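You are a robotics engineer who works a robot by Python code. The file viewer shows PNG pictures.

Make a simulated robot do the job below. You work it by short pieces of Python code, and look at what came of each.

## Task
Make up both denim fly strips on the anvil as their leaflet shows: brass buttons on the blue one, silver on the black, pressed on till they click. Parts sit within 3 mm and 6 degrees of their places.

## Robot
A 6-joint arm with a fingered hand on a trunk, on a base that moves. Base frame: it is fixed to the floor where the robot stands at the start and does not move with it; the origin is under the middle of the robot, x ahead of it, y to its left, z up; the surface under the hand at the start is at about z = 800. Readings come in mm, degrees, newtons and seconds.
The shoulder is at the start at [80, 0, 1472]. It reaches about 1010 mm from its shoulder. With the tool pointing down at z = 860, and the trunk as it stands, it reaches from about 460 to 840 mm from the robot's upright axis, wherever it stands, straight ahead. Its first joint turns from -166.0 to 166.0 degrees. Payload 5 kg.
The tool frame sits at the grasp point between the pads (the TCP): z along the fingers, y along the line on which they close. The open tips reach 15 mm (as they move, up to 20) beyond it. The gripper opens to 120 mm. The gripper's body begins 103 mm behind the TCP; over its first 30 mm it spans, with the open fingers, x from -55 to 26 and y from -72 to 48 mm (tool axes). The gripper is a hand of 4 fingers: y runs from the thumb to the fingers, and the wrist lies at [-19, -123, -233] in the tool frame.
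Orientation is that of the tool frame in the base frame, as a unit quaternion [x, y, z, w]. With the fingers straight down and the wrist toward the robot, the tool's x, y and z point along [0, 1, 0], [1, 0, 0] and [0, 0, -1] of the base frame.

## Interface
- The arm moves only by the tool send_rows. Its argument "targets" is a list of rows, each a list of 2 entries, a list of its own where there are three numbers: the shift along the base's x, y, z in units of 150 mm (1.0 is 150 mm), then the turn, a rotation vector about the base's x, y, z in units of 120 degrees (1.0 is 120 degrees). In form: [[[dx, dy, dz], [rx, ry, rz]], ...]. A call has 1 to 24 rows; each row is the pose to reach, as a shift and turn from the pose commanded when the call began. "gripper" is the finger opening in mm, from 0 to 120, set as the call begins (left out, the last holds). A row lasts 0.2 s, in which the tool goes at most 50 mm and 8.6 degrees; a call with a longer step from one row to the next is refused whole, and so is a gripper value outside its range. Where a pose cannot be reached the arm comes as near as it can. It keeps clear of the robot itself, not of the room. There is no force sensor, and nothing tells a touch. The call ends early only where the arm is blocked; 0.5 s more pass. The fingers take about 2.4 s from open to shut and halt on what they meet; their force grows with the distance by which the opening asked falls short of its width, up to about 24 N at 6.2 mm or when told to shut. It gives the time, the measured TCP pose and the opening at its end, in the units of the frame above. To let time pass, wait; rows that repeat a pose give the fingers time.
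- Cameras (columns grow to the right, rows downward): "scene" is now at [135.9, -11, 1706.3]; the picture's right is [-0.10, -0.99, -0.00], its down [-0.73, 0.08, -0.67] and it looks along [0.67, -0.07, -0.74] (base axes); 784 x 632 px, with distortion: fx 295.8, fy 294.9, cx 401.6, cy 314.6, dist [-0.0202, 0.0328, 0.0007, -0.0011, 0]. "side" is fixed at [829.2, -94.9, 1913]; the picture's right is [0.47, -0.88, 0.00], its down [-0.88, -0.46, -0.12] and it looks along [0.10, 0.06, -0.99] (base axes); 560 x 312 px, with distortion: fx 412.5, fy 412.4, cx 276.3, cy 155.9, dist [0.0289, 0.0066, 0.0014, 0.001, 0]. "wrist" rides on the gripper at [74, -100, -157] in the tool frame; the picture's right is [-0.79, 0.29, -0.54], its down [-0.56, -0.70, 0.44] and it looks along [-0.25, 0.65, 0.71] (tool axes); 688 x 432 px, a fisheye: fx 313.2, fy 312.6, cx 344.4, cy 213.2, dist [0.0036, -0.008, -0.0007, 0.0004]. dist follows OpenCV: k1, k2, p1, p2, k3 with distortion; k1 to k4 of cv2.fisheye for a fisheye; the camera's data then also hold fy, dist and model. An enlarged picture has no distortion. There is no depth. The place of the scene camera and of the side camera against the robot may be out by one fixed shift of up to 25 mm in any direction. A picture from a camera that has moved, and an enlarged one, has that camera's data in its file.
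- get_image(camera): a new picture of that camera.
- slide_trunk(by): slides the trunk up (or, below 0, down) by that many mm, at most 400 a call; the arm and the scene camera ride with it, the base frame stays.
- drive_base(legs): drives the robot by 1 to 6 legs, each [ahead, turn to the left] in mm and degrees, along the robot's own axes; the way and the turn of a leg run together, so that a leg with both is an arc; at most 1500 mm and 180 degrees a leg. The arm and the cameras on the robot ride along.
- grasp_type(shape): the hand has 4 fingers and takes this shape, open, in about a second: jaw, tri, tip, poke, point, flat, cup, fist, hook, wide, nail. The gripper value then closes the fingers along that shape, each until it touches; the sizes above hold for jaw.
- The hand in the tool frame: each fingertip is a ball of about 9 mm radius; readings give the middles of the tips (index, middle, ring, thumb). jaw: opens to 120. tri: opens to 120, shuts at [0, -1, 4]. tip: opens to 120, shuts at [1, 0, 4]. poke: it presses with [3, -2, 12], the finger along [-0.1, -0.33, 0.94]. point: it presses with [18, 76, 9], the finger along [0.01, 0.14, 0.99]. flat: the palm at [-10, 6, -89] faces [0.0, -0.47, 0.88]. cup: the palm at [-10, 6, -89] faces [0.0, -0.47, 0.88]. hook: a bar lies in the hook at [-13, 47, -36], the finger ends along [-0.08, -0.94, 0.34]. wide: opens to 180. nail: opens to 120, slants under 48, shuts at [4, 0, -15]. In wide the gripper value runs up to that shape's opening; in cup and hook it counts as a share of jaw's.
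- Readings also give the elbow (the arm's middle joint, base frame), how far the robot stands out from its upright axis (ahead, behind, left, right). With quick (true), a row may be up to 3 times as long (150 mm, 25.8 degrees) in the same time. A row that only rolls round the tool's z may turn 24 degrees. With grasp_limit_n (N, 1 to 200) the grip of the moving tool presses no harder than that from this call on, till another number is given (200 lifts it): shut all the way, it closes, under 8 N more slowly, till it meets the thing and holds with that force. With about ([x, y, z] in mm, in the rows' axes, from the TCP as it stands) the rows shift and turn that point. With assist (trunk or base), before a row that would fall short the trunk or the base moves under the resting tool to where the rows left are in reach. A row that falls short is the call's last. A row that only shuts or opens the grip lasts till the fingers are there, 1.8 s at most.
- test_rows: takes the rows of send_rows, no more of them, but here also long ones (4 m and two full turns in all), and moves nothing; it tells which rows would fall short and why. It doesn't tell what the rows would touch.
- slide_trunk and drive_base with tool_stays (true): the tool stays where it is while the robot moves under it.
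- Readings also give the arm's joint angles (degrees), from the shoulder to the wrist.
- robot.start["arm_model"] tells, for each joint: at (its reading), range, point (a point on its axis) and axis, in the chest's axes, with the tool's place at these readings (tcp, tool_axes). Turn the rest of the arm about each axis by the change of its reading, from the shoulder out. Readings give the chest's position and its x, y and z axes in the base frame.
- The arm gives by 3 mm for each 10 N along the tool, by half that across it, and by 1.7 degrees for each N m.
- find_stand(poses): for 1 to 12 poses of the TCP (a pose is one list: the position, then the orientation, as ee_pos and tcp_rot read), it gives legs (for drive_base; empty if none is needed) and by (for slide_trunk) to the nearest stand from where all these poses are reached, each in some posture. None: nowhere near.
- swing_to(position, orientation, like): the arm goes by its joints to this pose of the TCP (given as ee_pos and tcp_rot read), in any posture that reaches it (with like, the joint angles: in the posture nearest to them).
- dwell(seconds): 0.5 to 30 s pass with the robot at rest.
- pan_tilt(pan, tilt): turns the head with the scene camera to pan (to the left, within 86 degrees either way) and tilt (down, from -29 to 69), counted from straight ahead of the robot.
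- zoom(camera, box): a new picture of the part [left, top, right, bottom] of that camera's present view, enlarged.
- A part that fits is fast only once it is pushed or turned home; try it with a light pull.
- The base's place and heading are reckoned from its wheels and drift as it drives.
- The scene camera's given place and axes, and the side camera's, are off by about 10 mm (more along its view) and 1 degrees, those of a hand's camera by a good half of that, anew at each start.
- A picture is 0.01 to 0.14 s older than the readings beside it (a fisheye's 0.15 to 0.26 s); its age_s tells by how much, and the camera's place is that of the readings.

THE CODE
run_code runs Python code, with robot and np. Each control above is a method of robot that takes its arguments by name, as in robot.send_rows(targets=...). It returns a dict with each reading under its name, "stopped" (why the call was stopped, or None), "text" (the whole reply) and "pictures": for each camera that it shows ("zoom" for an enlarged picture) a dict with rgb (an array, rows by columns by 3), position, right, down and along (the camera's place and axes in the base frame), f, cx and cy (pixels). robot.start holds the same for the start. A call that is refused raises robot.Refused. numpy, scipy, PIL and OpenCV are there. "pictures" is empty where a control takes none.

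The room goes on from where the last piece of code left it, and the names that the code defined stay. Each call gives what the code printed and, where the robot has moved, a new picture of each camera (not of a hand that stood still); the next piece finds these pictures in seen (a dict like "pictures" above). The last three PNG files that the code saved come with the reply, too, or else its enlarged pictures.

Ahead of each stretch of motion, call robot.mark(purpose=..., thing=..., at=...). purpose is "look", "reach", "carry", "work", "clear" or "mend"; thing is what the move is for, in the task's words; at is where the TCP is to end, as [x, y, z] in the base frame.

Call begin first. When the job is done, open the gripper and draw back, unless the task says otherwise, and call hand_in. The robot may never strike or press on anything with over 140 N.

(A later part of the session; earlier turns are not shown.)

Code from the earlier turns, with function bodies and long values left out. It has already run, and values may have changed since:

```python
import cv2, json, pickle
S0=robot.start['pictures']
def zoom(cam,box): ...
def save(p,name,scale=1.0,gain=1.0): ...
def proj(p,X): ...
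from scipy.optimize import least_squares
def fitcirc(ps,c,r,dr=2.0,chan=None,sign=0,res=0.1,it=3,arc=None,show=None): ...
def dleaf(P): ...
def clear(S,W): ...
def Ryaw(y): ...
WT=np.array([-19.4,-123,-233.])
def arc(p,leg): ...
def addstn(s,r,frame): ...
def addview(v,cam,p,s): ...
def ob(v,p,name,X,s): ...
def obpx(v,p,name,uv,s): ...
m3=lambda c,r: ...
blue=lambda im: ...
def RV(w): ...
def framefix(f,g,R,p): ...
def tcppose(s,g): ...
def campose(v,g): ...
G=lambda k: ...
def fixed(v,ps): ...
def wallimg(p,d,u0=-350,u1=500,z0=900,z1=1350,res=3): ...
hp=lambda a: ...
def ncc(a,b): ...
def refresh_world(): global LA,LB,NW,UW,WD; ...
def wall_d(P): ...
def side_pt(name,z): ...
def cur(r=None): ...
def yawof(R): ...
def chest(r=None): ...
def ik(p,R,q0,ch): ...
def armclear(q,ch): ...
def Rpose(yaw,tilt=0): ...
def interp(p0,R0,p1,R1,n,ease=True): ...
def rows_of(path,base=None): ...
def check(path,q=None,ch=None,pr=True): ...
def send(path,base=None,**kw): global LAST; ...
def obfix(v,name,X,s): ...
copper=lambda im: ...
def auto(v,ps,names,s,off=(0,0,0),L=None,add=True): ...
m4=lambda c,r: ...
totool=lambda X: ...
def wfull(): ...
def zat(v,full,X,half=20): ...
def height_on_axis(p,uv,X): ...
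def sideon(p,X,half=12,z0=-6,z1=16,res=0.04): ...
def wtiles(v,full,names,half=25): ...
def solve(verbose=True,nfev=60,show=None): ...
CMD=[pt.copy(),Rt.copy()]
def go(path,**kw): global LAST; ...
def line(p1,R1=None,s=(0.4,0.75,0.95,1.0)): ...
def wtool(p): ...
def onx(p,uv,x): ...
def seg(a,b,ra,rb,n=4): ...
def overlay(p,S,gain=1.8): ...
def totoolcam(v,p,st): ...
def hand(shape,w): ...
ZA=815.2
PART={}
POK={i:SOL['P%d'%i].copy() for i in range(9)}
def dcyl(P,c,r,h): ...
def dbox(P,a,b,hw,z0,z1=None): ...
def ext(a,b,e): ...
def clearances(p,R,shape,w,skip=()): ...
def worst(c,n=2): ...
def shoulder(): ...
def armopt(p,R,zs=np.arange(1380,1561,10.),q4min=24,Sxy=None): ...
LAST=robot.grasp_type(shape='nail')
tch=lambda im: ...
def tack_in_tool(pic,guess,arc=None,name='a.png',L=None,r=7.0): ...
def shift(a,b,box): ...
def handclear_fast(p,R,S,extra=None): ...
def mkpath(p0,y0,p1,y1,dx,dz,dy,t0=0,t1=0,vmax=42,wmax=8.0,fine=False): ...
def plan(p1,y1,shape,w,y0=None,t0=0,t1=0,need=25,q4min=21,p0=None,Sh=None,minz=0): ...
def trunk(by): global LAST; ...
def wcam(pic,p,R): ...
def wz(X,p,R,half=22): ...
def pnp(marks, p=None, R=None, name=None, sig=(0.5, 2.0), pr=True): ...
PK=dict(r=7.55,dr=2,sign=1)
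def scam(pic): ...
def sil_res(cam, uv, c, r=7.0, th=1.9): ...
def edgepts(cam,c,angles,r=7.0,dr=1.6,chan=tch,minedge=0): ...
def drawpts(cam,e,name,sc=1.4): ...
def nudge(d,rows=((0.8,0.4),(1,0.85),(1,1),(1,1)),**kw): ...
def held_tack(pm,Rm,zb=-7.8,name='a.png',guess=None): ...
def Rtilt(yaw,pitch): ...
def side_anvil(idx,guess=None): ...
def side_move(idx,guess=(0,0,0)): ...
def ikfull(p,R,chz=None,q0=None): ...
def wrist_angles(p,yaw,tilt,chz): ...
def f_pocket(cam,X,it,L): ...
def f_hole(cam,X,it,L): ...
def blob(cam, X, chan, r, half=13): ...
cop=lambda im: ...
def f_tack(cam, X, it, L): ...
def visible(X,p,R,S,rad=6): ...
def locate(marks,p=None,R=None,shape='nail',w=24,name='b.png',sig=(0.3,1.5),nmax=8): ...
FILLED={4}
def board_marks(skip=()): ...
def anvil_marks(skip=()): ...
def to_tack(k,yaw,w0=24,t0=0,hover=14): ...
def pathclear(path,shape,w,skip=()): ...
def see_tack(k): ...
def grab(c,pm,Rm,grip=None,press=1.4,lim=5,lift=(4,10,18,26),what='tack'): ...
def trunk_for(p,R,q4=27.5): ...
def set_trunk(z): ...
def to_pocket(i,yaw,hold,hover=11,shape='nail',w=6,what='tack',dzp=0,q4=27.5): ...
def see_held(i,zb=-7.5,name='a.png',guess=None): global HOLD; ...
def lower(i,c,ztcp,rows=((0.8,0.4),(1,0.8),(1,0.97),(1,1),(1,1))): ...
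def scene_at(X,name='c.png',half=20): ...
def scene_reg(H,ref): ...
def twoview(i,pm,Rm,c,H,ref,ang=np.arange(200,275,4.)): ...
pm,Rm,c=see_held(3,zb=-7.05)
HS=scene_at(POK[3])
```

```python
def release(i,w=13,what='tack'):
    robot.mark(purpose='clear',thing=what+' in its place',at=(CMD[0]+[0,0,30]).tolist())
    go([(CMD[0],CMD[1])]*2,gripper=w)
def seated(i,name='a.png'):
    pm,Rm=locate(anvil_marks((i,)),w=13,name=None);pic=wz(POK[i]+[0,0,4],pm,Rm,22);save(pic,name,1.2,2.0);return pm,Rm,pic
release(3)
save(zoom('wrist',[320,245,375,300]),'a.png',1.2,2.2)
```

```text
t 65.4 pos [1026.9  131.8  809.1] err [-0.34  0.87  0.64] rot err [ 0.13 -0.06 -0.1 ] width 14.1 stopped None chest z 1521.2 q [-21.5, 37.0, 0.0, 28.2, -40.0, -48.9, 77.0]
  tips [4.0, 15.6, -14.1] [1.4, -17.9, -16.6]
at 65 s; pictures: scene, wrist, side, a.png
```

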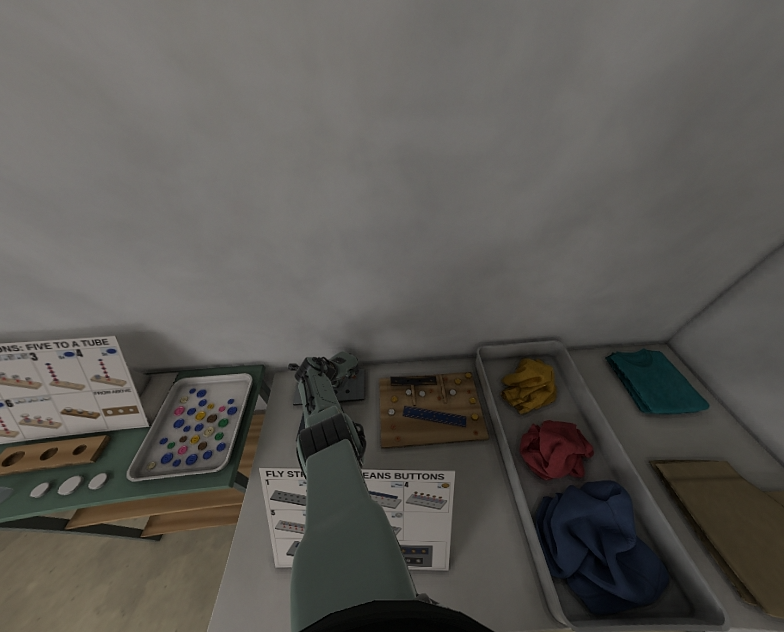

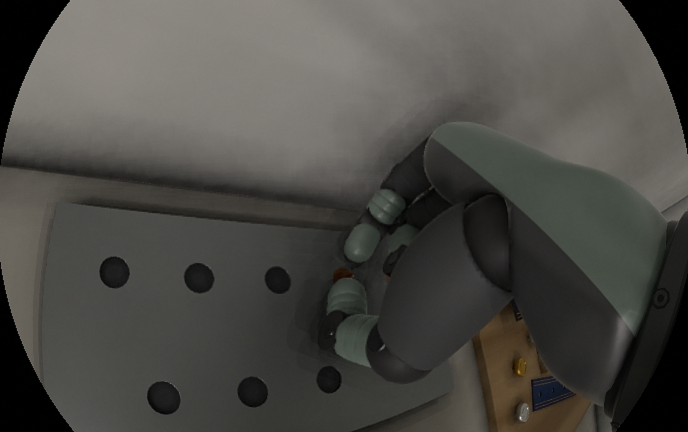

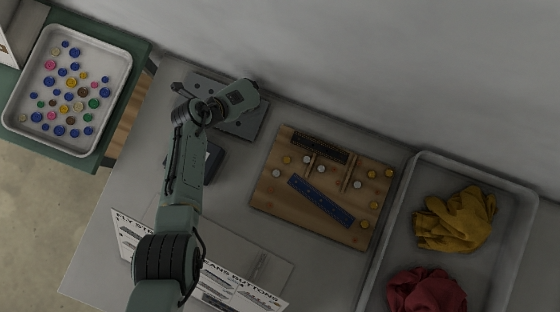

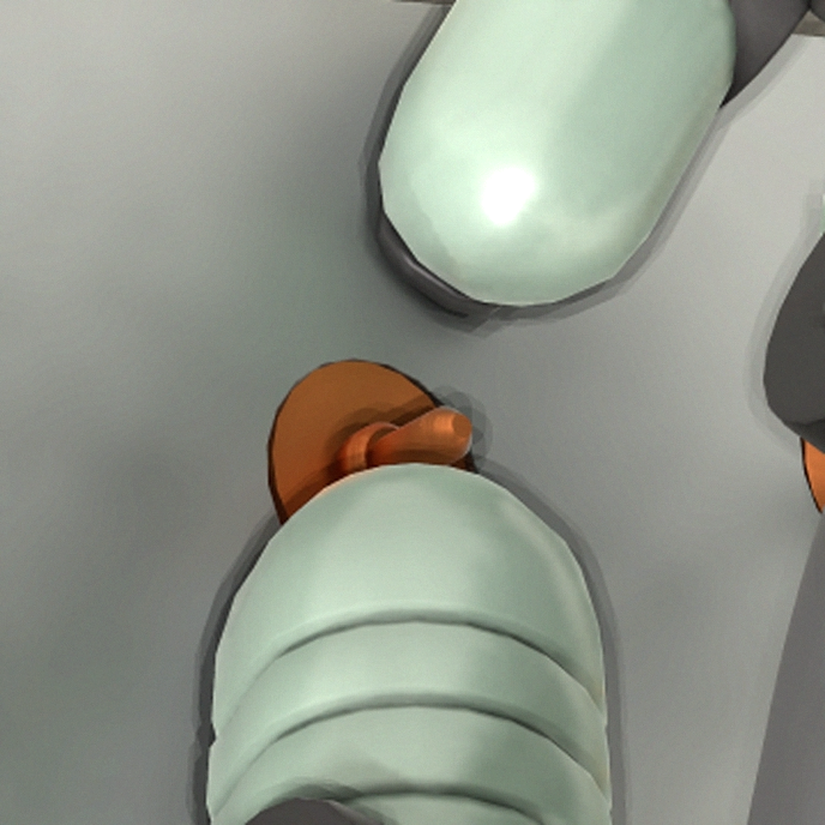

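```python
FILLED.add(3);PART['t3']=None;PART.pop('t3')
def plan(p1,y1,shape,w,y0=None,t0=0,t1=0,need=25,q4min=21,p0=None,Sh=None,minz=0):
    p0=CMD[0] if p0 is None else p0;y0=yawof(CMD[1]) if y0 is None else y0
    Sh=shoulder() if Sh is None else Sh;S=hand(shape,w);best=None;ss=np.linspace(0,1,17)
    for dz in (0,15,30,50,75,100,130,160):
        if dz<minz: continue
        for dx in (0,-20,20,-40,40,70):
            for dy in (0,20,-20,45):
                cost=dz+0.7*abs(dx)+1.5*abs(dy)
                if best and best[0][0]>=0 and cost>=-best[0][1]: continue
                Q=mkpath(p0,y0,p1,y1,dx,dz,dy,t0,t1,fine=True);Rs=[Rpose(q[1],q[2]) for q in Q];W=np.array([q[0]+R@WT for q,R in zip(Q,Rs)])
                c,q4,fd=clear(np.broadcast_to(Sh,W.shape),W);q6=np.degrees(np.arccos([f@(R@[0,0.6,0.8]) for f,R in zip(fd,Rs)]))
                if (q4[1:-1]<q4min).any() or (q6[1:-1]>113).any() or (q6[1:-1]<12).any(): continue
                ma=c[1:-1].min()-min(need,c[0]-3,c[-1]-3)
                if best and min(ma,0)<best[0][0]: continue
                h=np.array([handclear_fast(q[0],R,S) for q,R in zip(Q,Rs)])
                lim=np.minimum(25,np.minimum(h[0]+50*ss,h[-1]+50*(1-ss)))
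                m=min(ma,(h-lim)[1:-1].min(),0)
                if best is None or (m,-cost)>best[0]: best=((m,-cost),(dx,dz,dy),round(c.min()),round(h.min()),round(q4.min()))
    print('plan (dx,dz,dyaw)',best[1],'short by',round(best[0][0]),'arm',best[2],'hand',best[3],'q4',best[4])
    return mkpath(p0,y0,p1,y1,*best[1],t0,t1)
GRIP=np.array([4.5,-1.8,-6.8])
def fetch_tack(k,yaw,w=14,**kw):
    R=Rpose(yaw);print('at the tack',worst(clearances(PART[k]-R@GRIP,R,'nail',w,skip=(k,)),3),'arm',clear(shoulder(),PART[k]-R@GRIP+R@WT)[:2])
    path,goal,R=to_tack(k,yaw,w0=w)
    a=check(path,pr=False);pc=pathclear(path,'nail',w,(k,));print(len(path),a,pc);assert len(path)<=24 and a[0]>12 and pc[2]>1.5
    go(path,**kw);return see_tack(k)
set_trunk(1558.5)
pm,Rm,c=fetch_tack('T4',33)
```

```text
trunk 37.6 pos [1028.0, 132.2, 844.9] err [ 0.76  1.27 -1.16] chest z 1558.4 q [-21.5, 37.3, 0.0, 27.8, -40.1, -48.8, 77.2] None
at the tack blue 5 B4 6 tub 10 arm (array(40.17), np.float64(58.85165134940685))
plan (dx,dz,dyaw) (-20, 160, 0) short by 0 arm 26 hand 11 q4 29
18 (25.578518099812428, array([ 48.29,  13.2 ,   0.  ,  62.89,  38.18, -68.94, -85.25])) (0, 'wall', 7.8)
t 70.5 pos [ 849.4 -322.4  818.9] err [-0.23  0.76  0.3 ] rot err [ 0.09 -0.31 -0.23] width 13.3 stopped None chest z 1558.4 q [48.3, 13.1, 0.0, 62.8, 38.5, -68.7, -85.4]
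  tips [4.7, 16.3, -13.8] [1.3, -16.4, -15.8]
locate n 7 of 8 corr [ 0.08  0.21  0.09 -0.31 -0.31 -0.75] sd [0.32 0.15 0.42] rms 0.63
tack - map [ 0.51 -0.11  0.  ] True in tool [ 3.45 -1.26  6.75] pose - cmd [-0.53  0.45 -0.45]
at 71 s; pictures: scene, wrist, side, b.png, a.png
```

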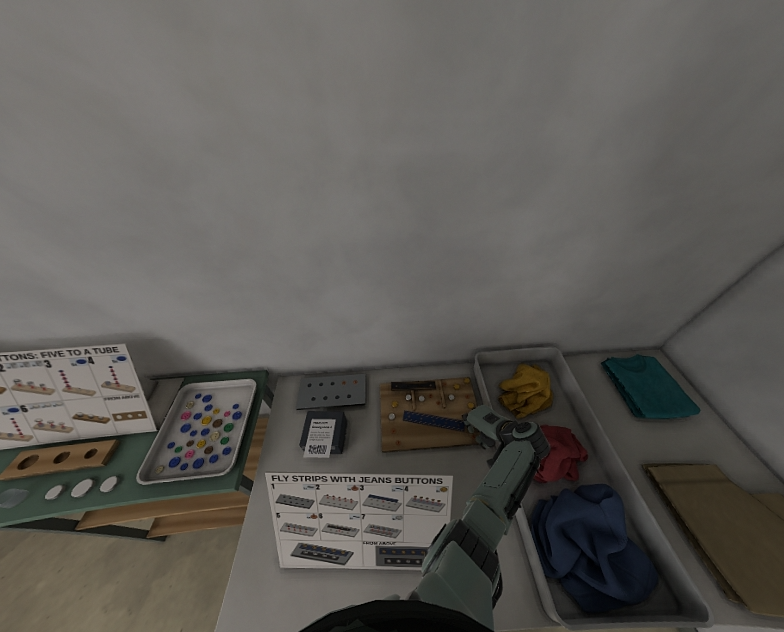

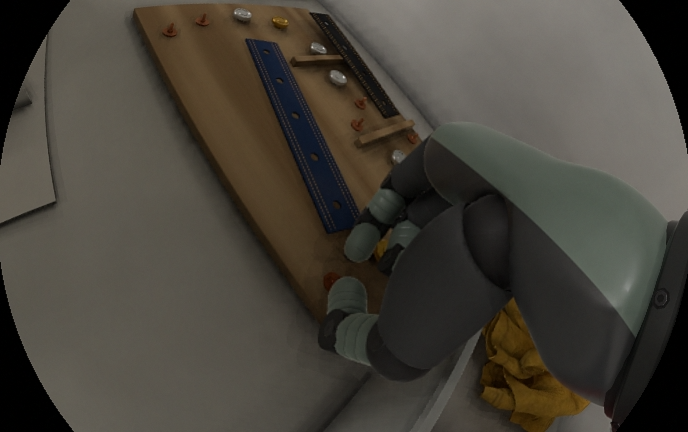

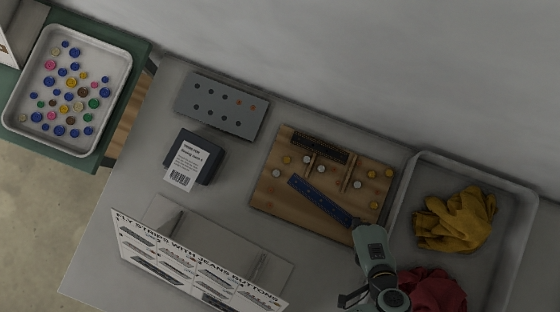

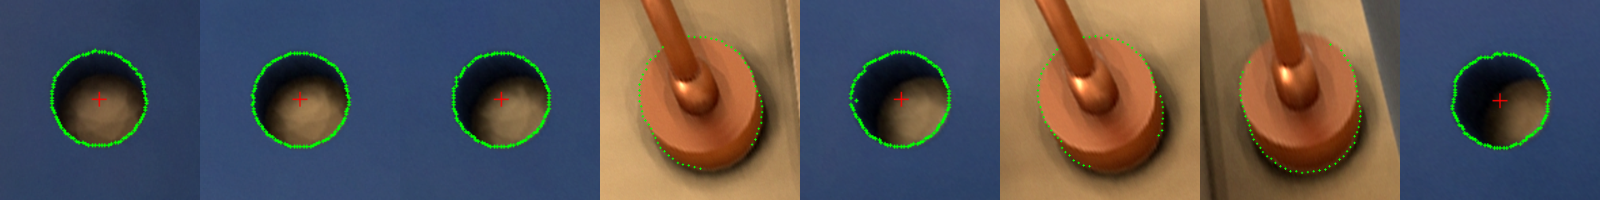

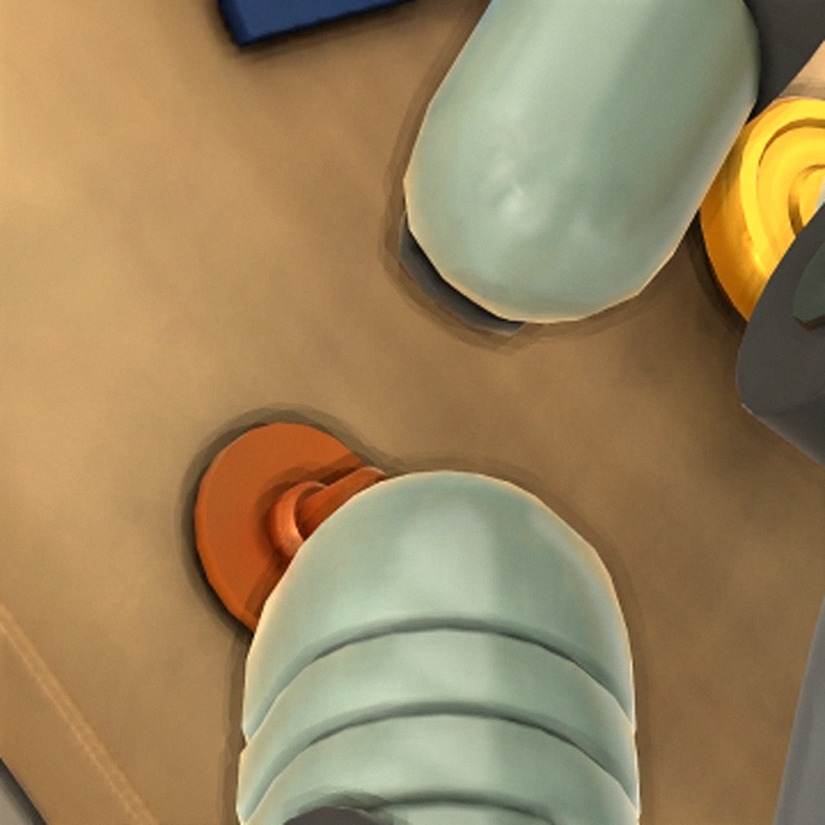

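```python
GRIP=np.array([4.2,-1.0,-6.8])
pic=grab(c,pm,Rm);PART.pop('T4');HOLD=np.array([4.2,-2.8,-7.0])
p_,R_=cur();c_=held_tack(p_,R_,-7.0,name='b.png');print(LAST['width'])
```

```text
t 71.7 pos [ 851.1 -323.   803.4] err [1.8  0.44 0.2 ] rot err [-0.13 -0.05 -0.08] width 13.2 stopped None chest z 1557.6 q [48.2, 14.4, 0.0, 58.6, 39.2, -66.2, -87.3]
  tips [5.6, 15.1, -14.9] [1.3, -16.4, -15.8]
t 72.8 pos [ 850.9 -323.   803.1] err [ 1.6   0.44 -0.1 ] rot err [-0.13 -0.05 -0.08] width 6.0 stopped None chest z 1557.5 q [48.2, 14.4, 0.0, 58.6, 39.2, -66.2, -87.3]
  tips [4.6, 11.8, -15.4] [3.4, -14.2, -15.9]
t 74.0 pos [ 850.2 -324.1  830.5] err [ 0.9  -0.66  1.3 ] rot err [-0.19 -0.15  0.07] width 5.9 stopped None chest z 1557.5 q [48.2, 12.5, 0.0, 65.8, 37.8, -70.4, -83.7]
  tips [4.8, 11.6, -14.0] [3.4, -14.2, -15.9]
held tack in tool [ 3.49 -3.17 -7.  ] n 14 res 0.28
5.9
at 74 s; pictures: scene, wrist, side, a.png, b.png
```

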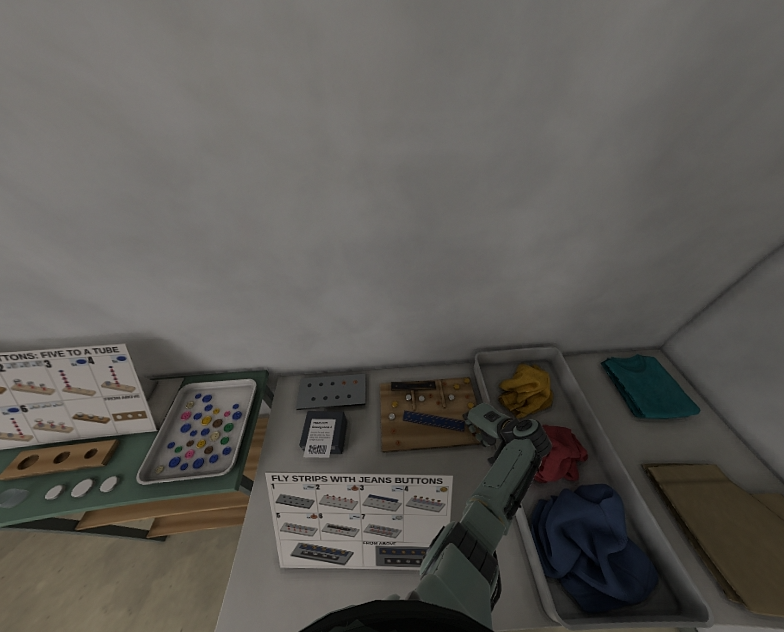

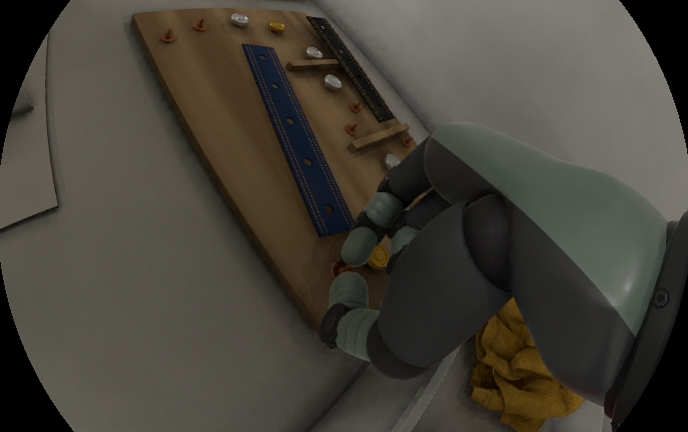

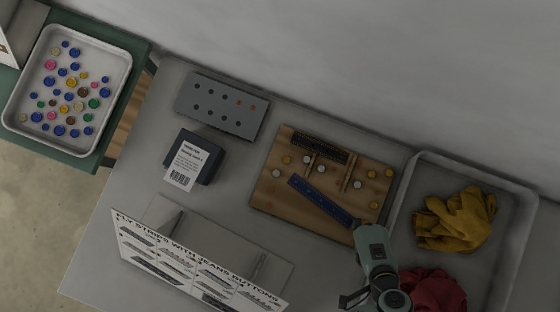

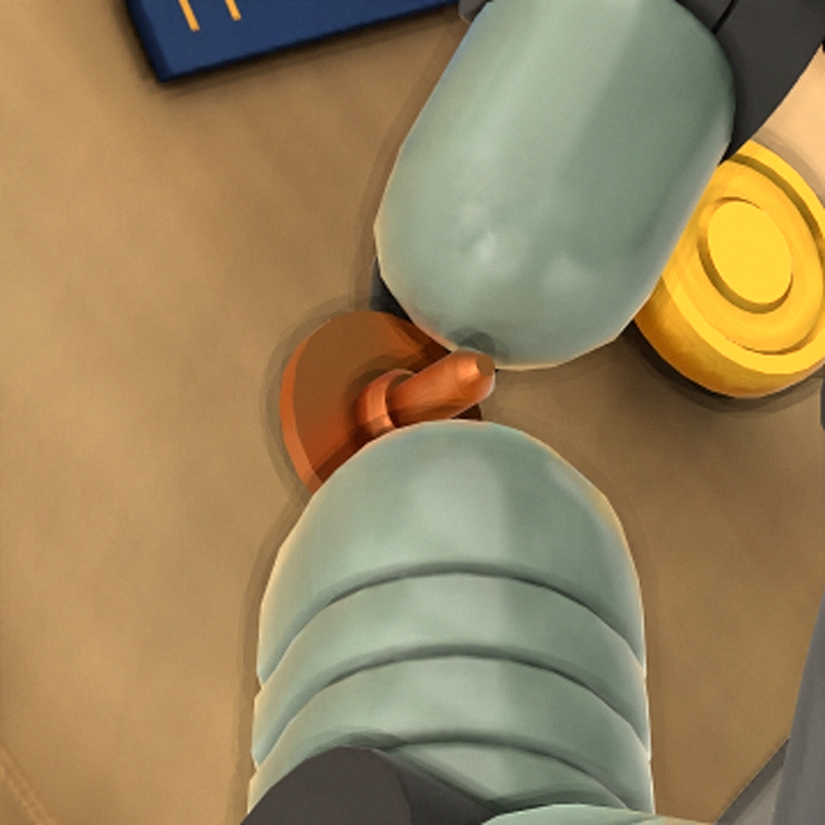

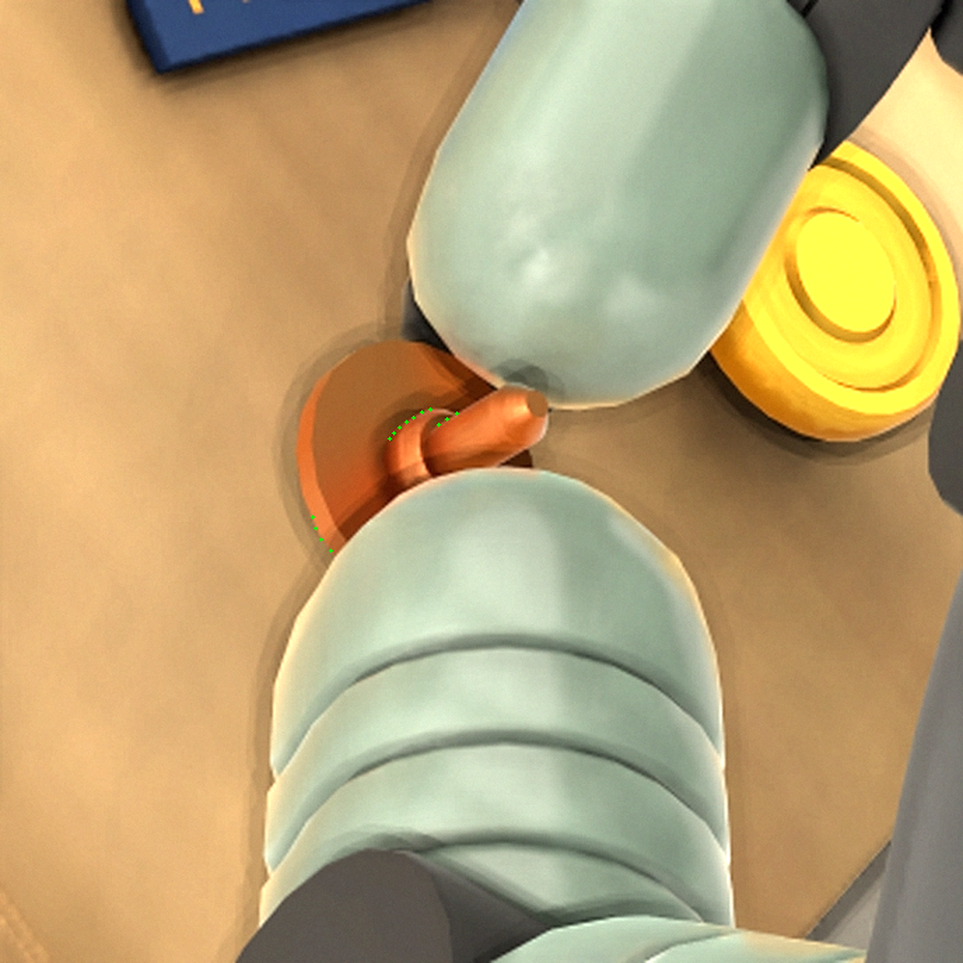

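```python
def held_tack(pm,Rm,zb=-7.0,name='a.png',guess=None):
    HW=zoom('wrist',[320,245,375,300]);w=wcam(HW,pm,Rm);best=None
    for gx,gy in ([guess] if guess is not None else [(x,y) for x in (3.5,5.5) for y in (-3,-1,1)]):
        c0=pm+Rm@np.array([gx,gy,zb])
        for dr in (2.0,1.0):
            e=edgepts(w,c0+[0,0,0.9],yawof(Rm)+90-np.arange(-35,85,4.),r=7.2,dr=dr,chan=cop,minedge=12)
            if len(e)<6: break
            f=least_squares(lambda c:sil_res(w,e,np.r_[c,c0[2]]),c0[:2],loss='cauchy',f_scale=0.15);c0=np.r_[f.x,c0[2]]
        else:
            sc_=(np.abs(f.fun)<0.2).sum()
            if best is None or sc_>best[0]: best=(sc_,c0,e)
    sc_,c0,e=best
    if name: drawpts(w,e,name)
    print('held tack in tool',(c0-pm)@Rm,'good',sc_,'of',len(e));return c0
p_,R_=cur();HOLD=(held_tack(p_,R_,-7.0,name=None)-p_)@R_
to_pocket(2,-24,HOLD)
pm,Rm,c=see_held(2,zb=-7.0)
```

```text
held tack in tool [ 6.42  0.03 -7.01] good 30 of 30
final wall 6 box 66 arm (array(33.29), np.float64(27.500000000000117)) drop 53.366303868674095
plan (dx,dz,dyaw) (-40, 130, 0) short by 0 arm 26 hand 12 q4 35
17 26.013907272334322 (16, 'wall', 10.4)
t 78.0 pos [1017.3  170.4  873.6] err [ 0.59 -0.55  1.  ] rot err [-0.47  0.51  0.33] width 5.5 stopped None chest z 1557.5 q [-25.3, 36.4, 0.0, 34.7, -37.9, -55.8, 74.4]
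  tips [5.3, 11.1, -14.6] [2.8, -14.9, -16.7]
trunk -53.4 pos [1018.5, 171.2, 819.8] err [1.79 0.25 0.6 ] chest z 1504.7 q [-25.3, 36.4, 0.0, 34.7, -37.9, -55.7, 74.4] None
locate n 4 of 4 corr [-0.04  0.01  0.04 -0.45 -0.97  0.04] sd [0.12 0.12 0.37] rms 0.08
held tack in tool [ 6.94 -0.55 -7.02] good 29 of 30
tcp [1018.05  170.23  819.84] tack - pocket [-0.45 -0.12 11.55] pose - cmd [ 1.35 -0.71  0.64]
at 79 s; pictures: scene, wrist, side, b.png, a.png
```

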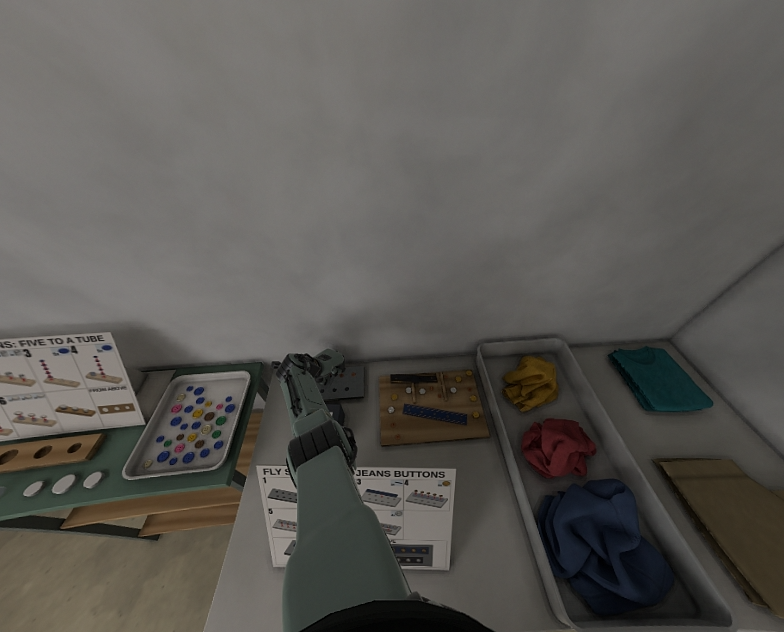

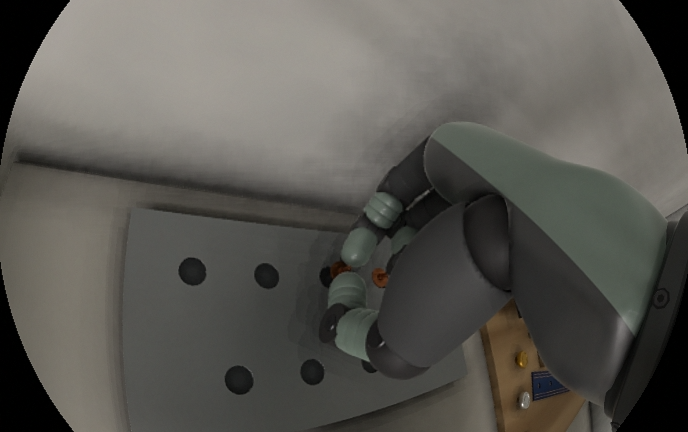

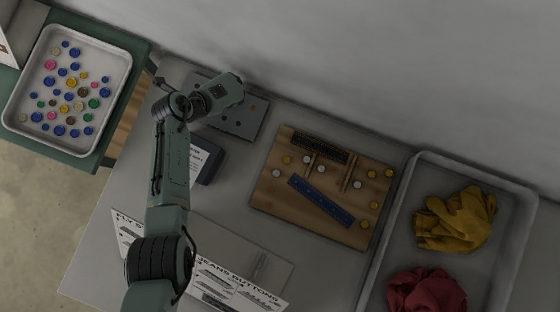

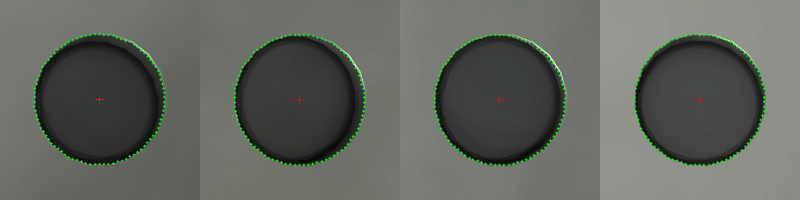

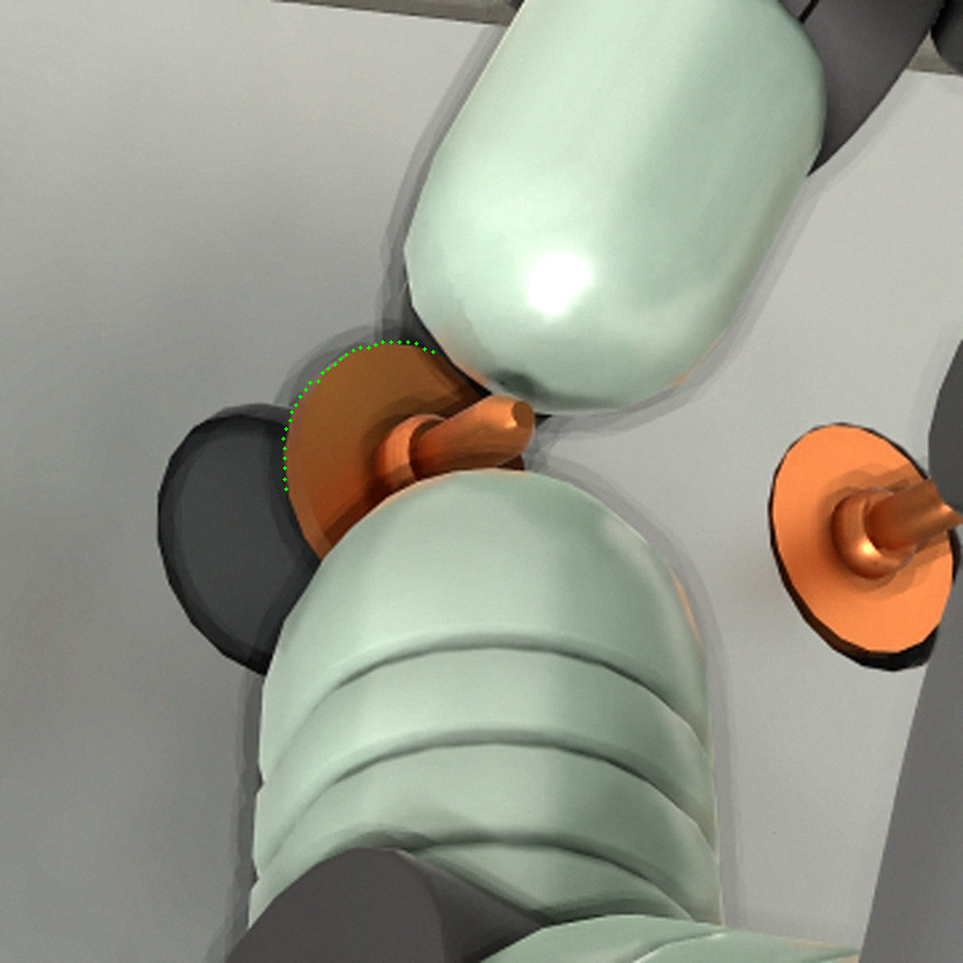

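```python
lower(2,c,ZA-6.1)
pm,Rm,c=see_held(2,zb=-7.0);HS=scene_at(POK[2],half=24)
try: c2=twoview(2,pm,Rm,c,HS,[7,8])
except Exception as e: print('no second view',e)
```

```text
t 80.3 pos [1019.1  171.8  808.4] err [ 0.6   1.45 -0.7 ] rot err [ 0.04 -0.01 -0.04] width 5.5 stopped None chest z 1504.7 q [-25.3, 38.9, 0.0, 27.7, -39.9, -52.3, 77.9]
  tips [5.3, 11.1, -14.6] [2.8, -14.9, -16.7]
locate n 4 of 4 corr [-0.06  0.02  0.07 -0.79 -1.76 -0.27] sd [0.14 0.14 0.35] rms 0.11
held tack in tool [ 7.03 -0.53 -7.01] good 29 of 30
tcp [1018.31  170.04  808.13] tack - pocket [-0.14 -0.23 -0.18] pose - cmd [-0.19 -0.31 -0.97]
scene reg [[0.19 0.15 0.  ]
 [0.19 0.14 0.  ]]
n 30 14
bottom centre - pocket [-0.63  0.33  0.86] in tool [ 7.34 -1.2  -8.06] 0.06921844912402347
at 80 s; pictures: scene, wrist, side, b.png, a.png, c.png
```

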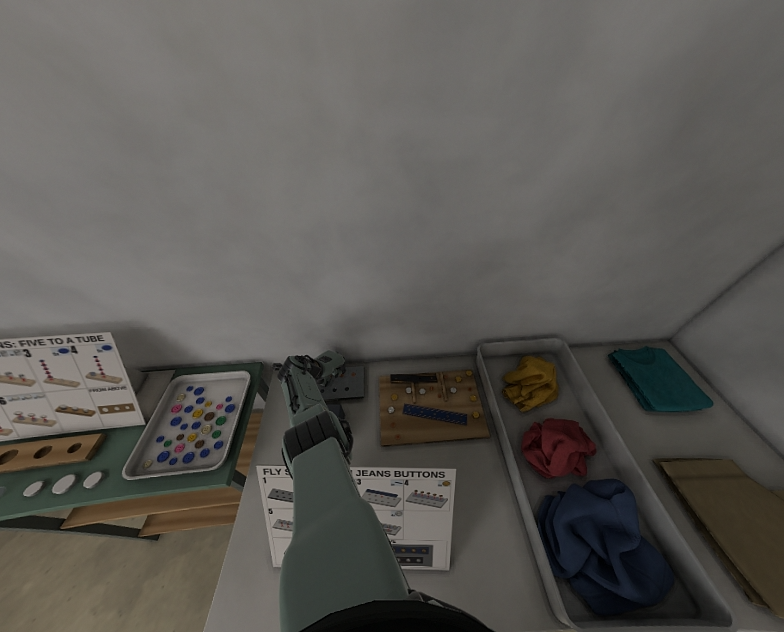

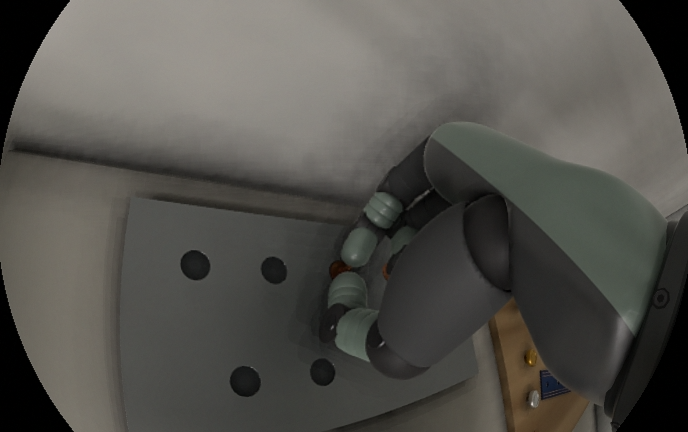

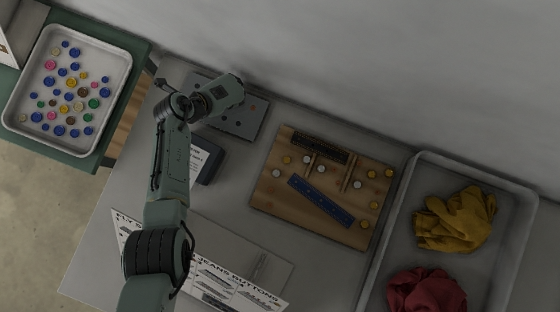

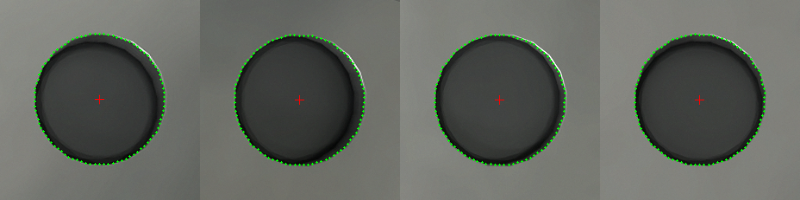

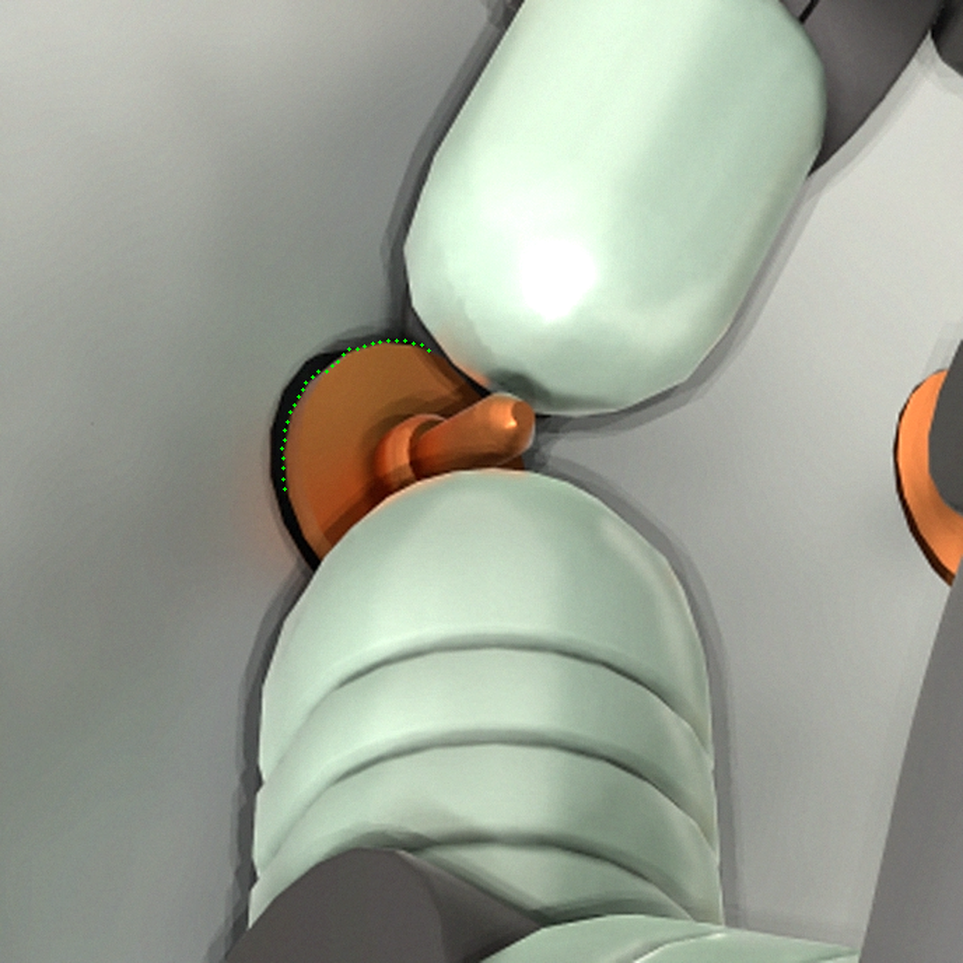

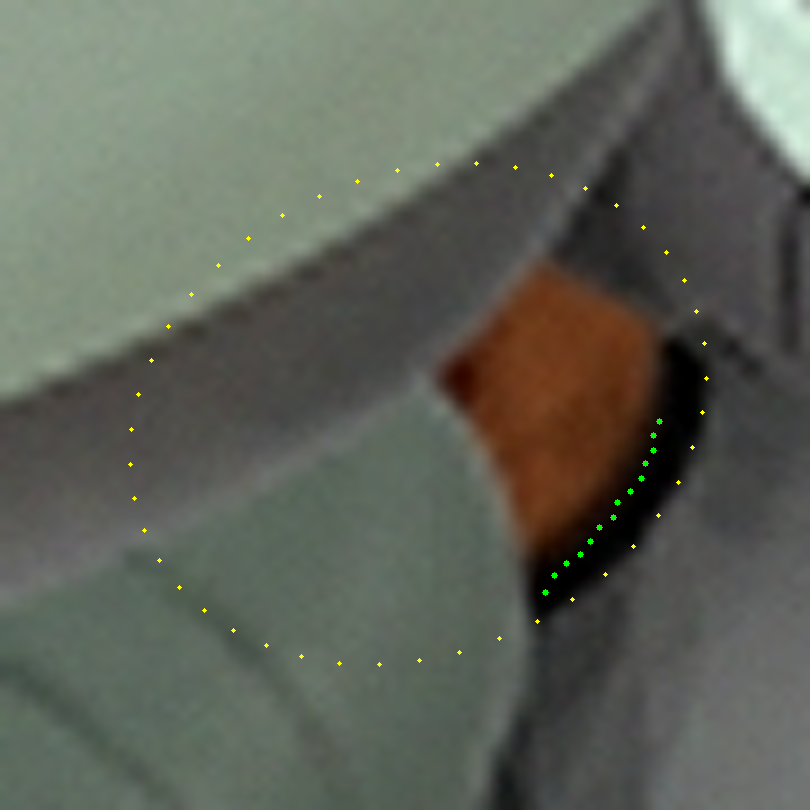

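```python
nudge([0.4,-0.1,0],rows=((1,1),))
release(2,14)
save(zoom('wrist',[320,245,375,300]),'a.png',1.2,2.2)
```

```text
t 80.6 pos [1019.1  171.8  808.2] err [0.39 1.86 0.07] rot err [-0.    0.08 -0.07] width 5.5 stopped None chest z 1504.7 q [-25.3, 38.9, 0.0, 27.7, -39.9, -52.3, 77.9]
  tips [5.3, 11.1, -14.6] [2.8, -14.9, -16.7]
t 82.0 pos [1019.   171.8  808.3] err [0.29 1.86 0.17] rot err [ 0.06 -0.02 -0.07] width 15.0 stopped None chest z 1504.7 q [-25.3, 38.9, 0.0, 27.7, -39.9, -52.3, 77.9]
  tips [4.1, 16.5, -15.5] [3.0, -18.0, -16.9]
at 82 s; pictures: scene, wrist, side, a.png
```

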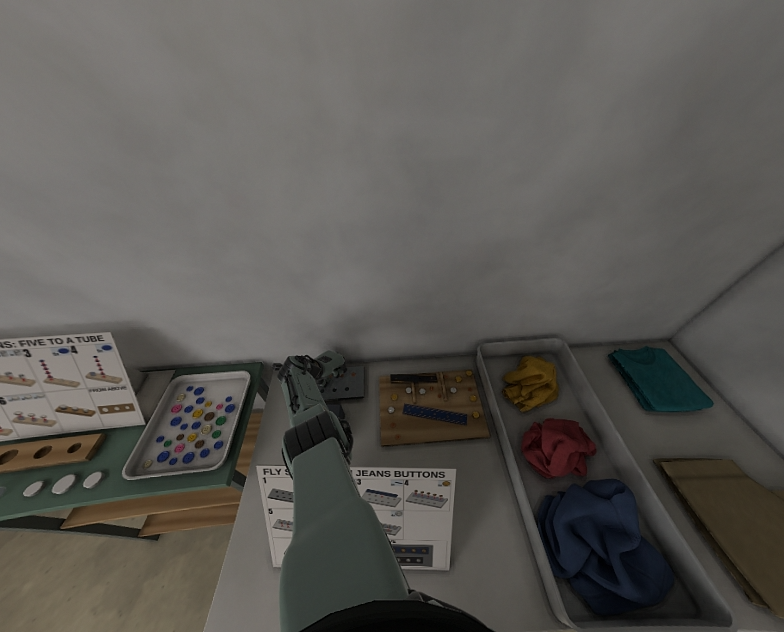

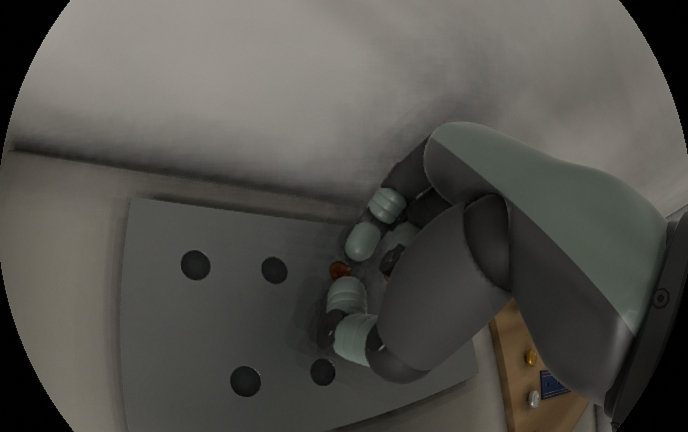

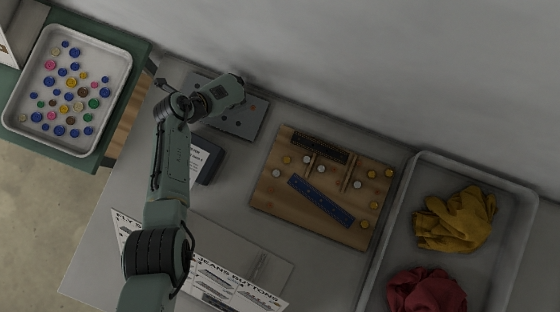

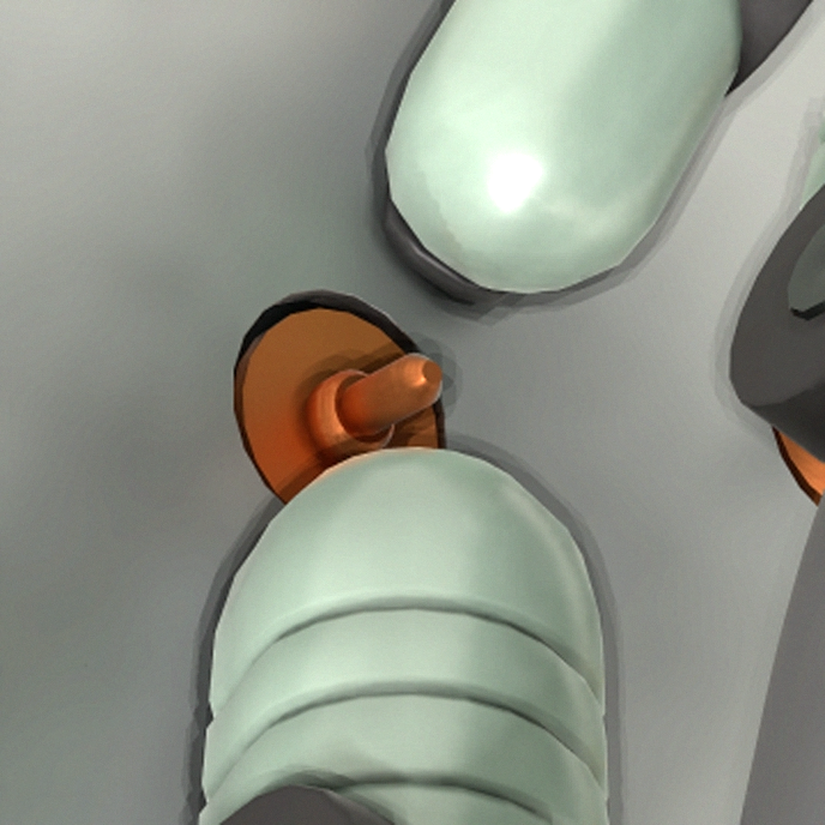

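```python
FILLED.add(2)
set_trunk(1558.5)
pm,Rm,c=fetch_tack('T0',115)
```

```text
trunk 53.4 pos [1019.1, 171.4, 861.8] err [0.39 1.46 0.27] chest z 1558.8 q [-25.3, 38.8, 0.0, 28.0, -39.8, -52.4, 77.7] None
at the tack blue 10 S0 22 T1 27 arm (array(35.01), np.float64(35.20692533239083))
plan (dx,dz,dyaw) (0, 100, 20) short by 0 arm 25 hand 16 q4 28
21 (24.986296908511235, array([  12.94,   26.61,    0.  ,   41.9 ,   31.44,  -89.27, -126.31])) (0, 'wall', 7.8)
t 87.5 pos [857.5 -56.6 821.8] err [-1.23 -0.38  3.2 ] rot err [ 0.26  0.41 -0.29] width 15.0 stopped None chest z 1558.9 q [13.0, 26.0, 0.0, 43.5, 31.6, -90.3, -125.5]
  tips [4.1, 16.5, -15.5] [3.0, -18.0, -16.9]
locate n 2 of 2 corr [-0.02 -0.   -0.01  3.26  1.32  3.21] sd [0.14 0.2  0.39] rms 0.06
tack - map [0.   0.21 0.  ] True in tool [ 6.28 -0.93 13.63] pose - cmd [2.03 0.94 6.41]
at 88 s; pictures: scene, wrist, side, b.png, a.png
```

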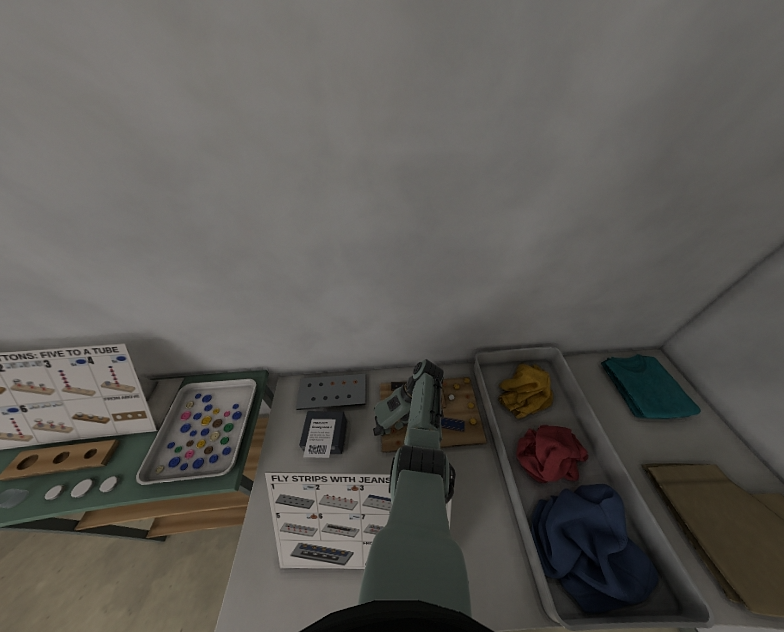

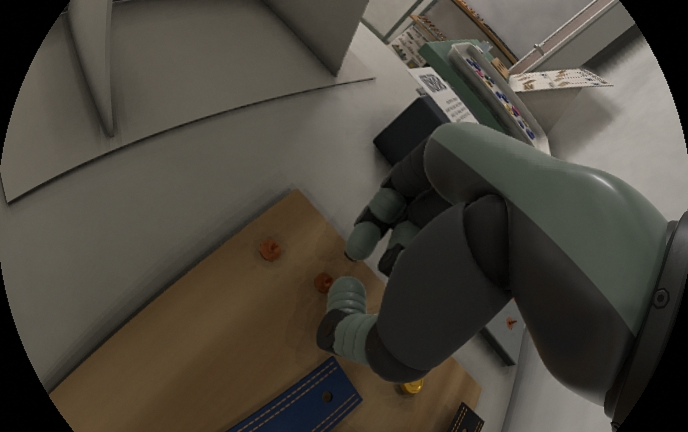

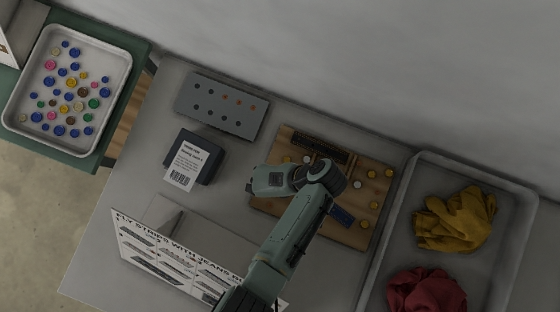

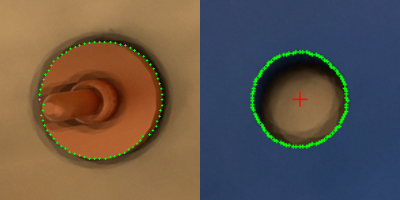

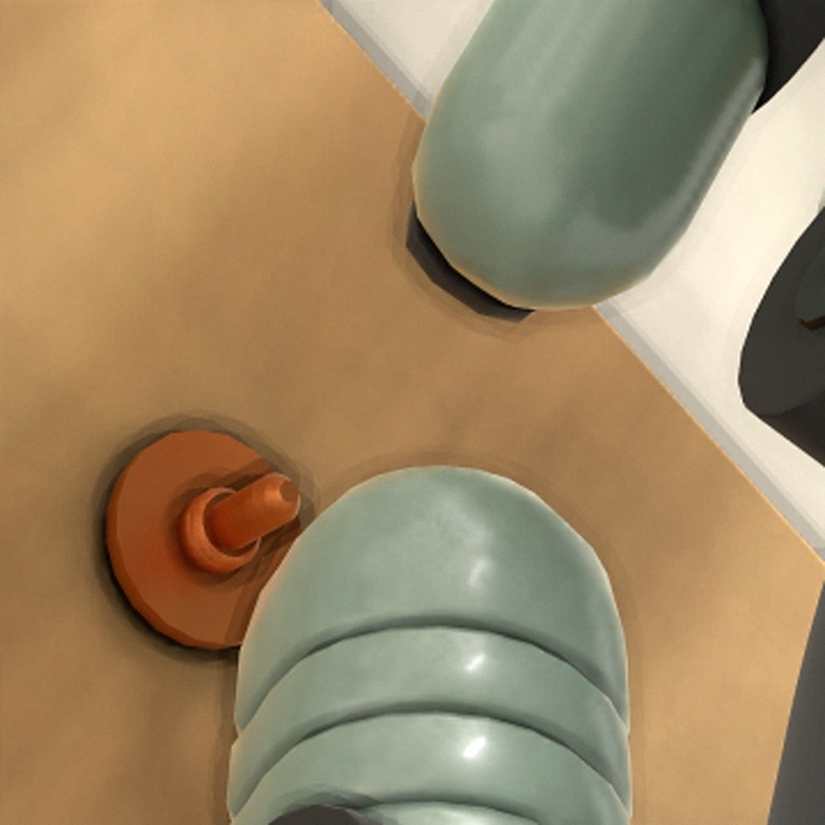

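```python
def see_tack(k,start=None):
    pm,Rm=locate(board_marks((k,)),*(start or (None,None)),w=14)
    pic=zoom('wrist',[305,230,385,310]);L=[];c,ok=f_tack(wcam(pic,pm,Rm),PART[k],0,L);save(pic,'a.png',1.2,2.0)
    print('tack - map',c-PART[k],ok,'in tool',(c-pm)@Rm,'pose - cmd',pm-CMD[0]);return pm,Rm,c
g=robot.get_image(camera='wrist');print(g['text'],g['pictures']['wrist']['position'],g.get('time'))
pm,Rm,c=see_tack('T0')
sf=robot.get_image(camera='side')['pictures']['side'];print('leaflet shift in the overhead picture',shift(S0['side'],sf,[105,200,175,260]))
```

```text
taken [ 832.1 -178.2  979.6] None
locate n 2 of 2 corr [-0.02 -0.   -0.01  3.26  1.33  3.18] sd [0.14 0.2  0.39] rms 0.06
tack - map [0.01 0.2  0.  ] True in tool [ 6.28 -0.96 13.61] pose - cmd [2.03 0.95 6.38]
leaflet shift in the overhead picture (0.0, -0.0, 1.0)
at 88 s; pictures: b.png, a.png
```

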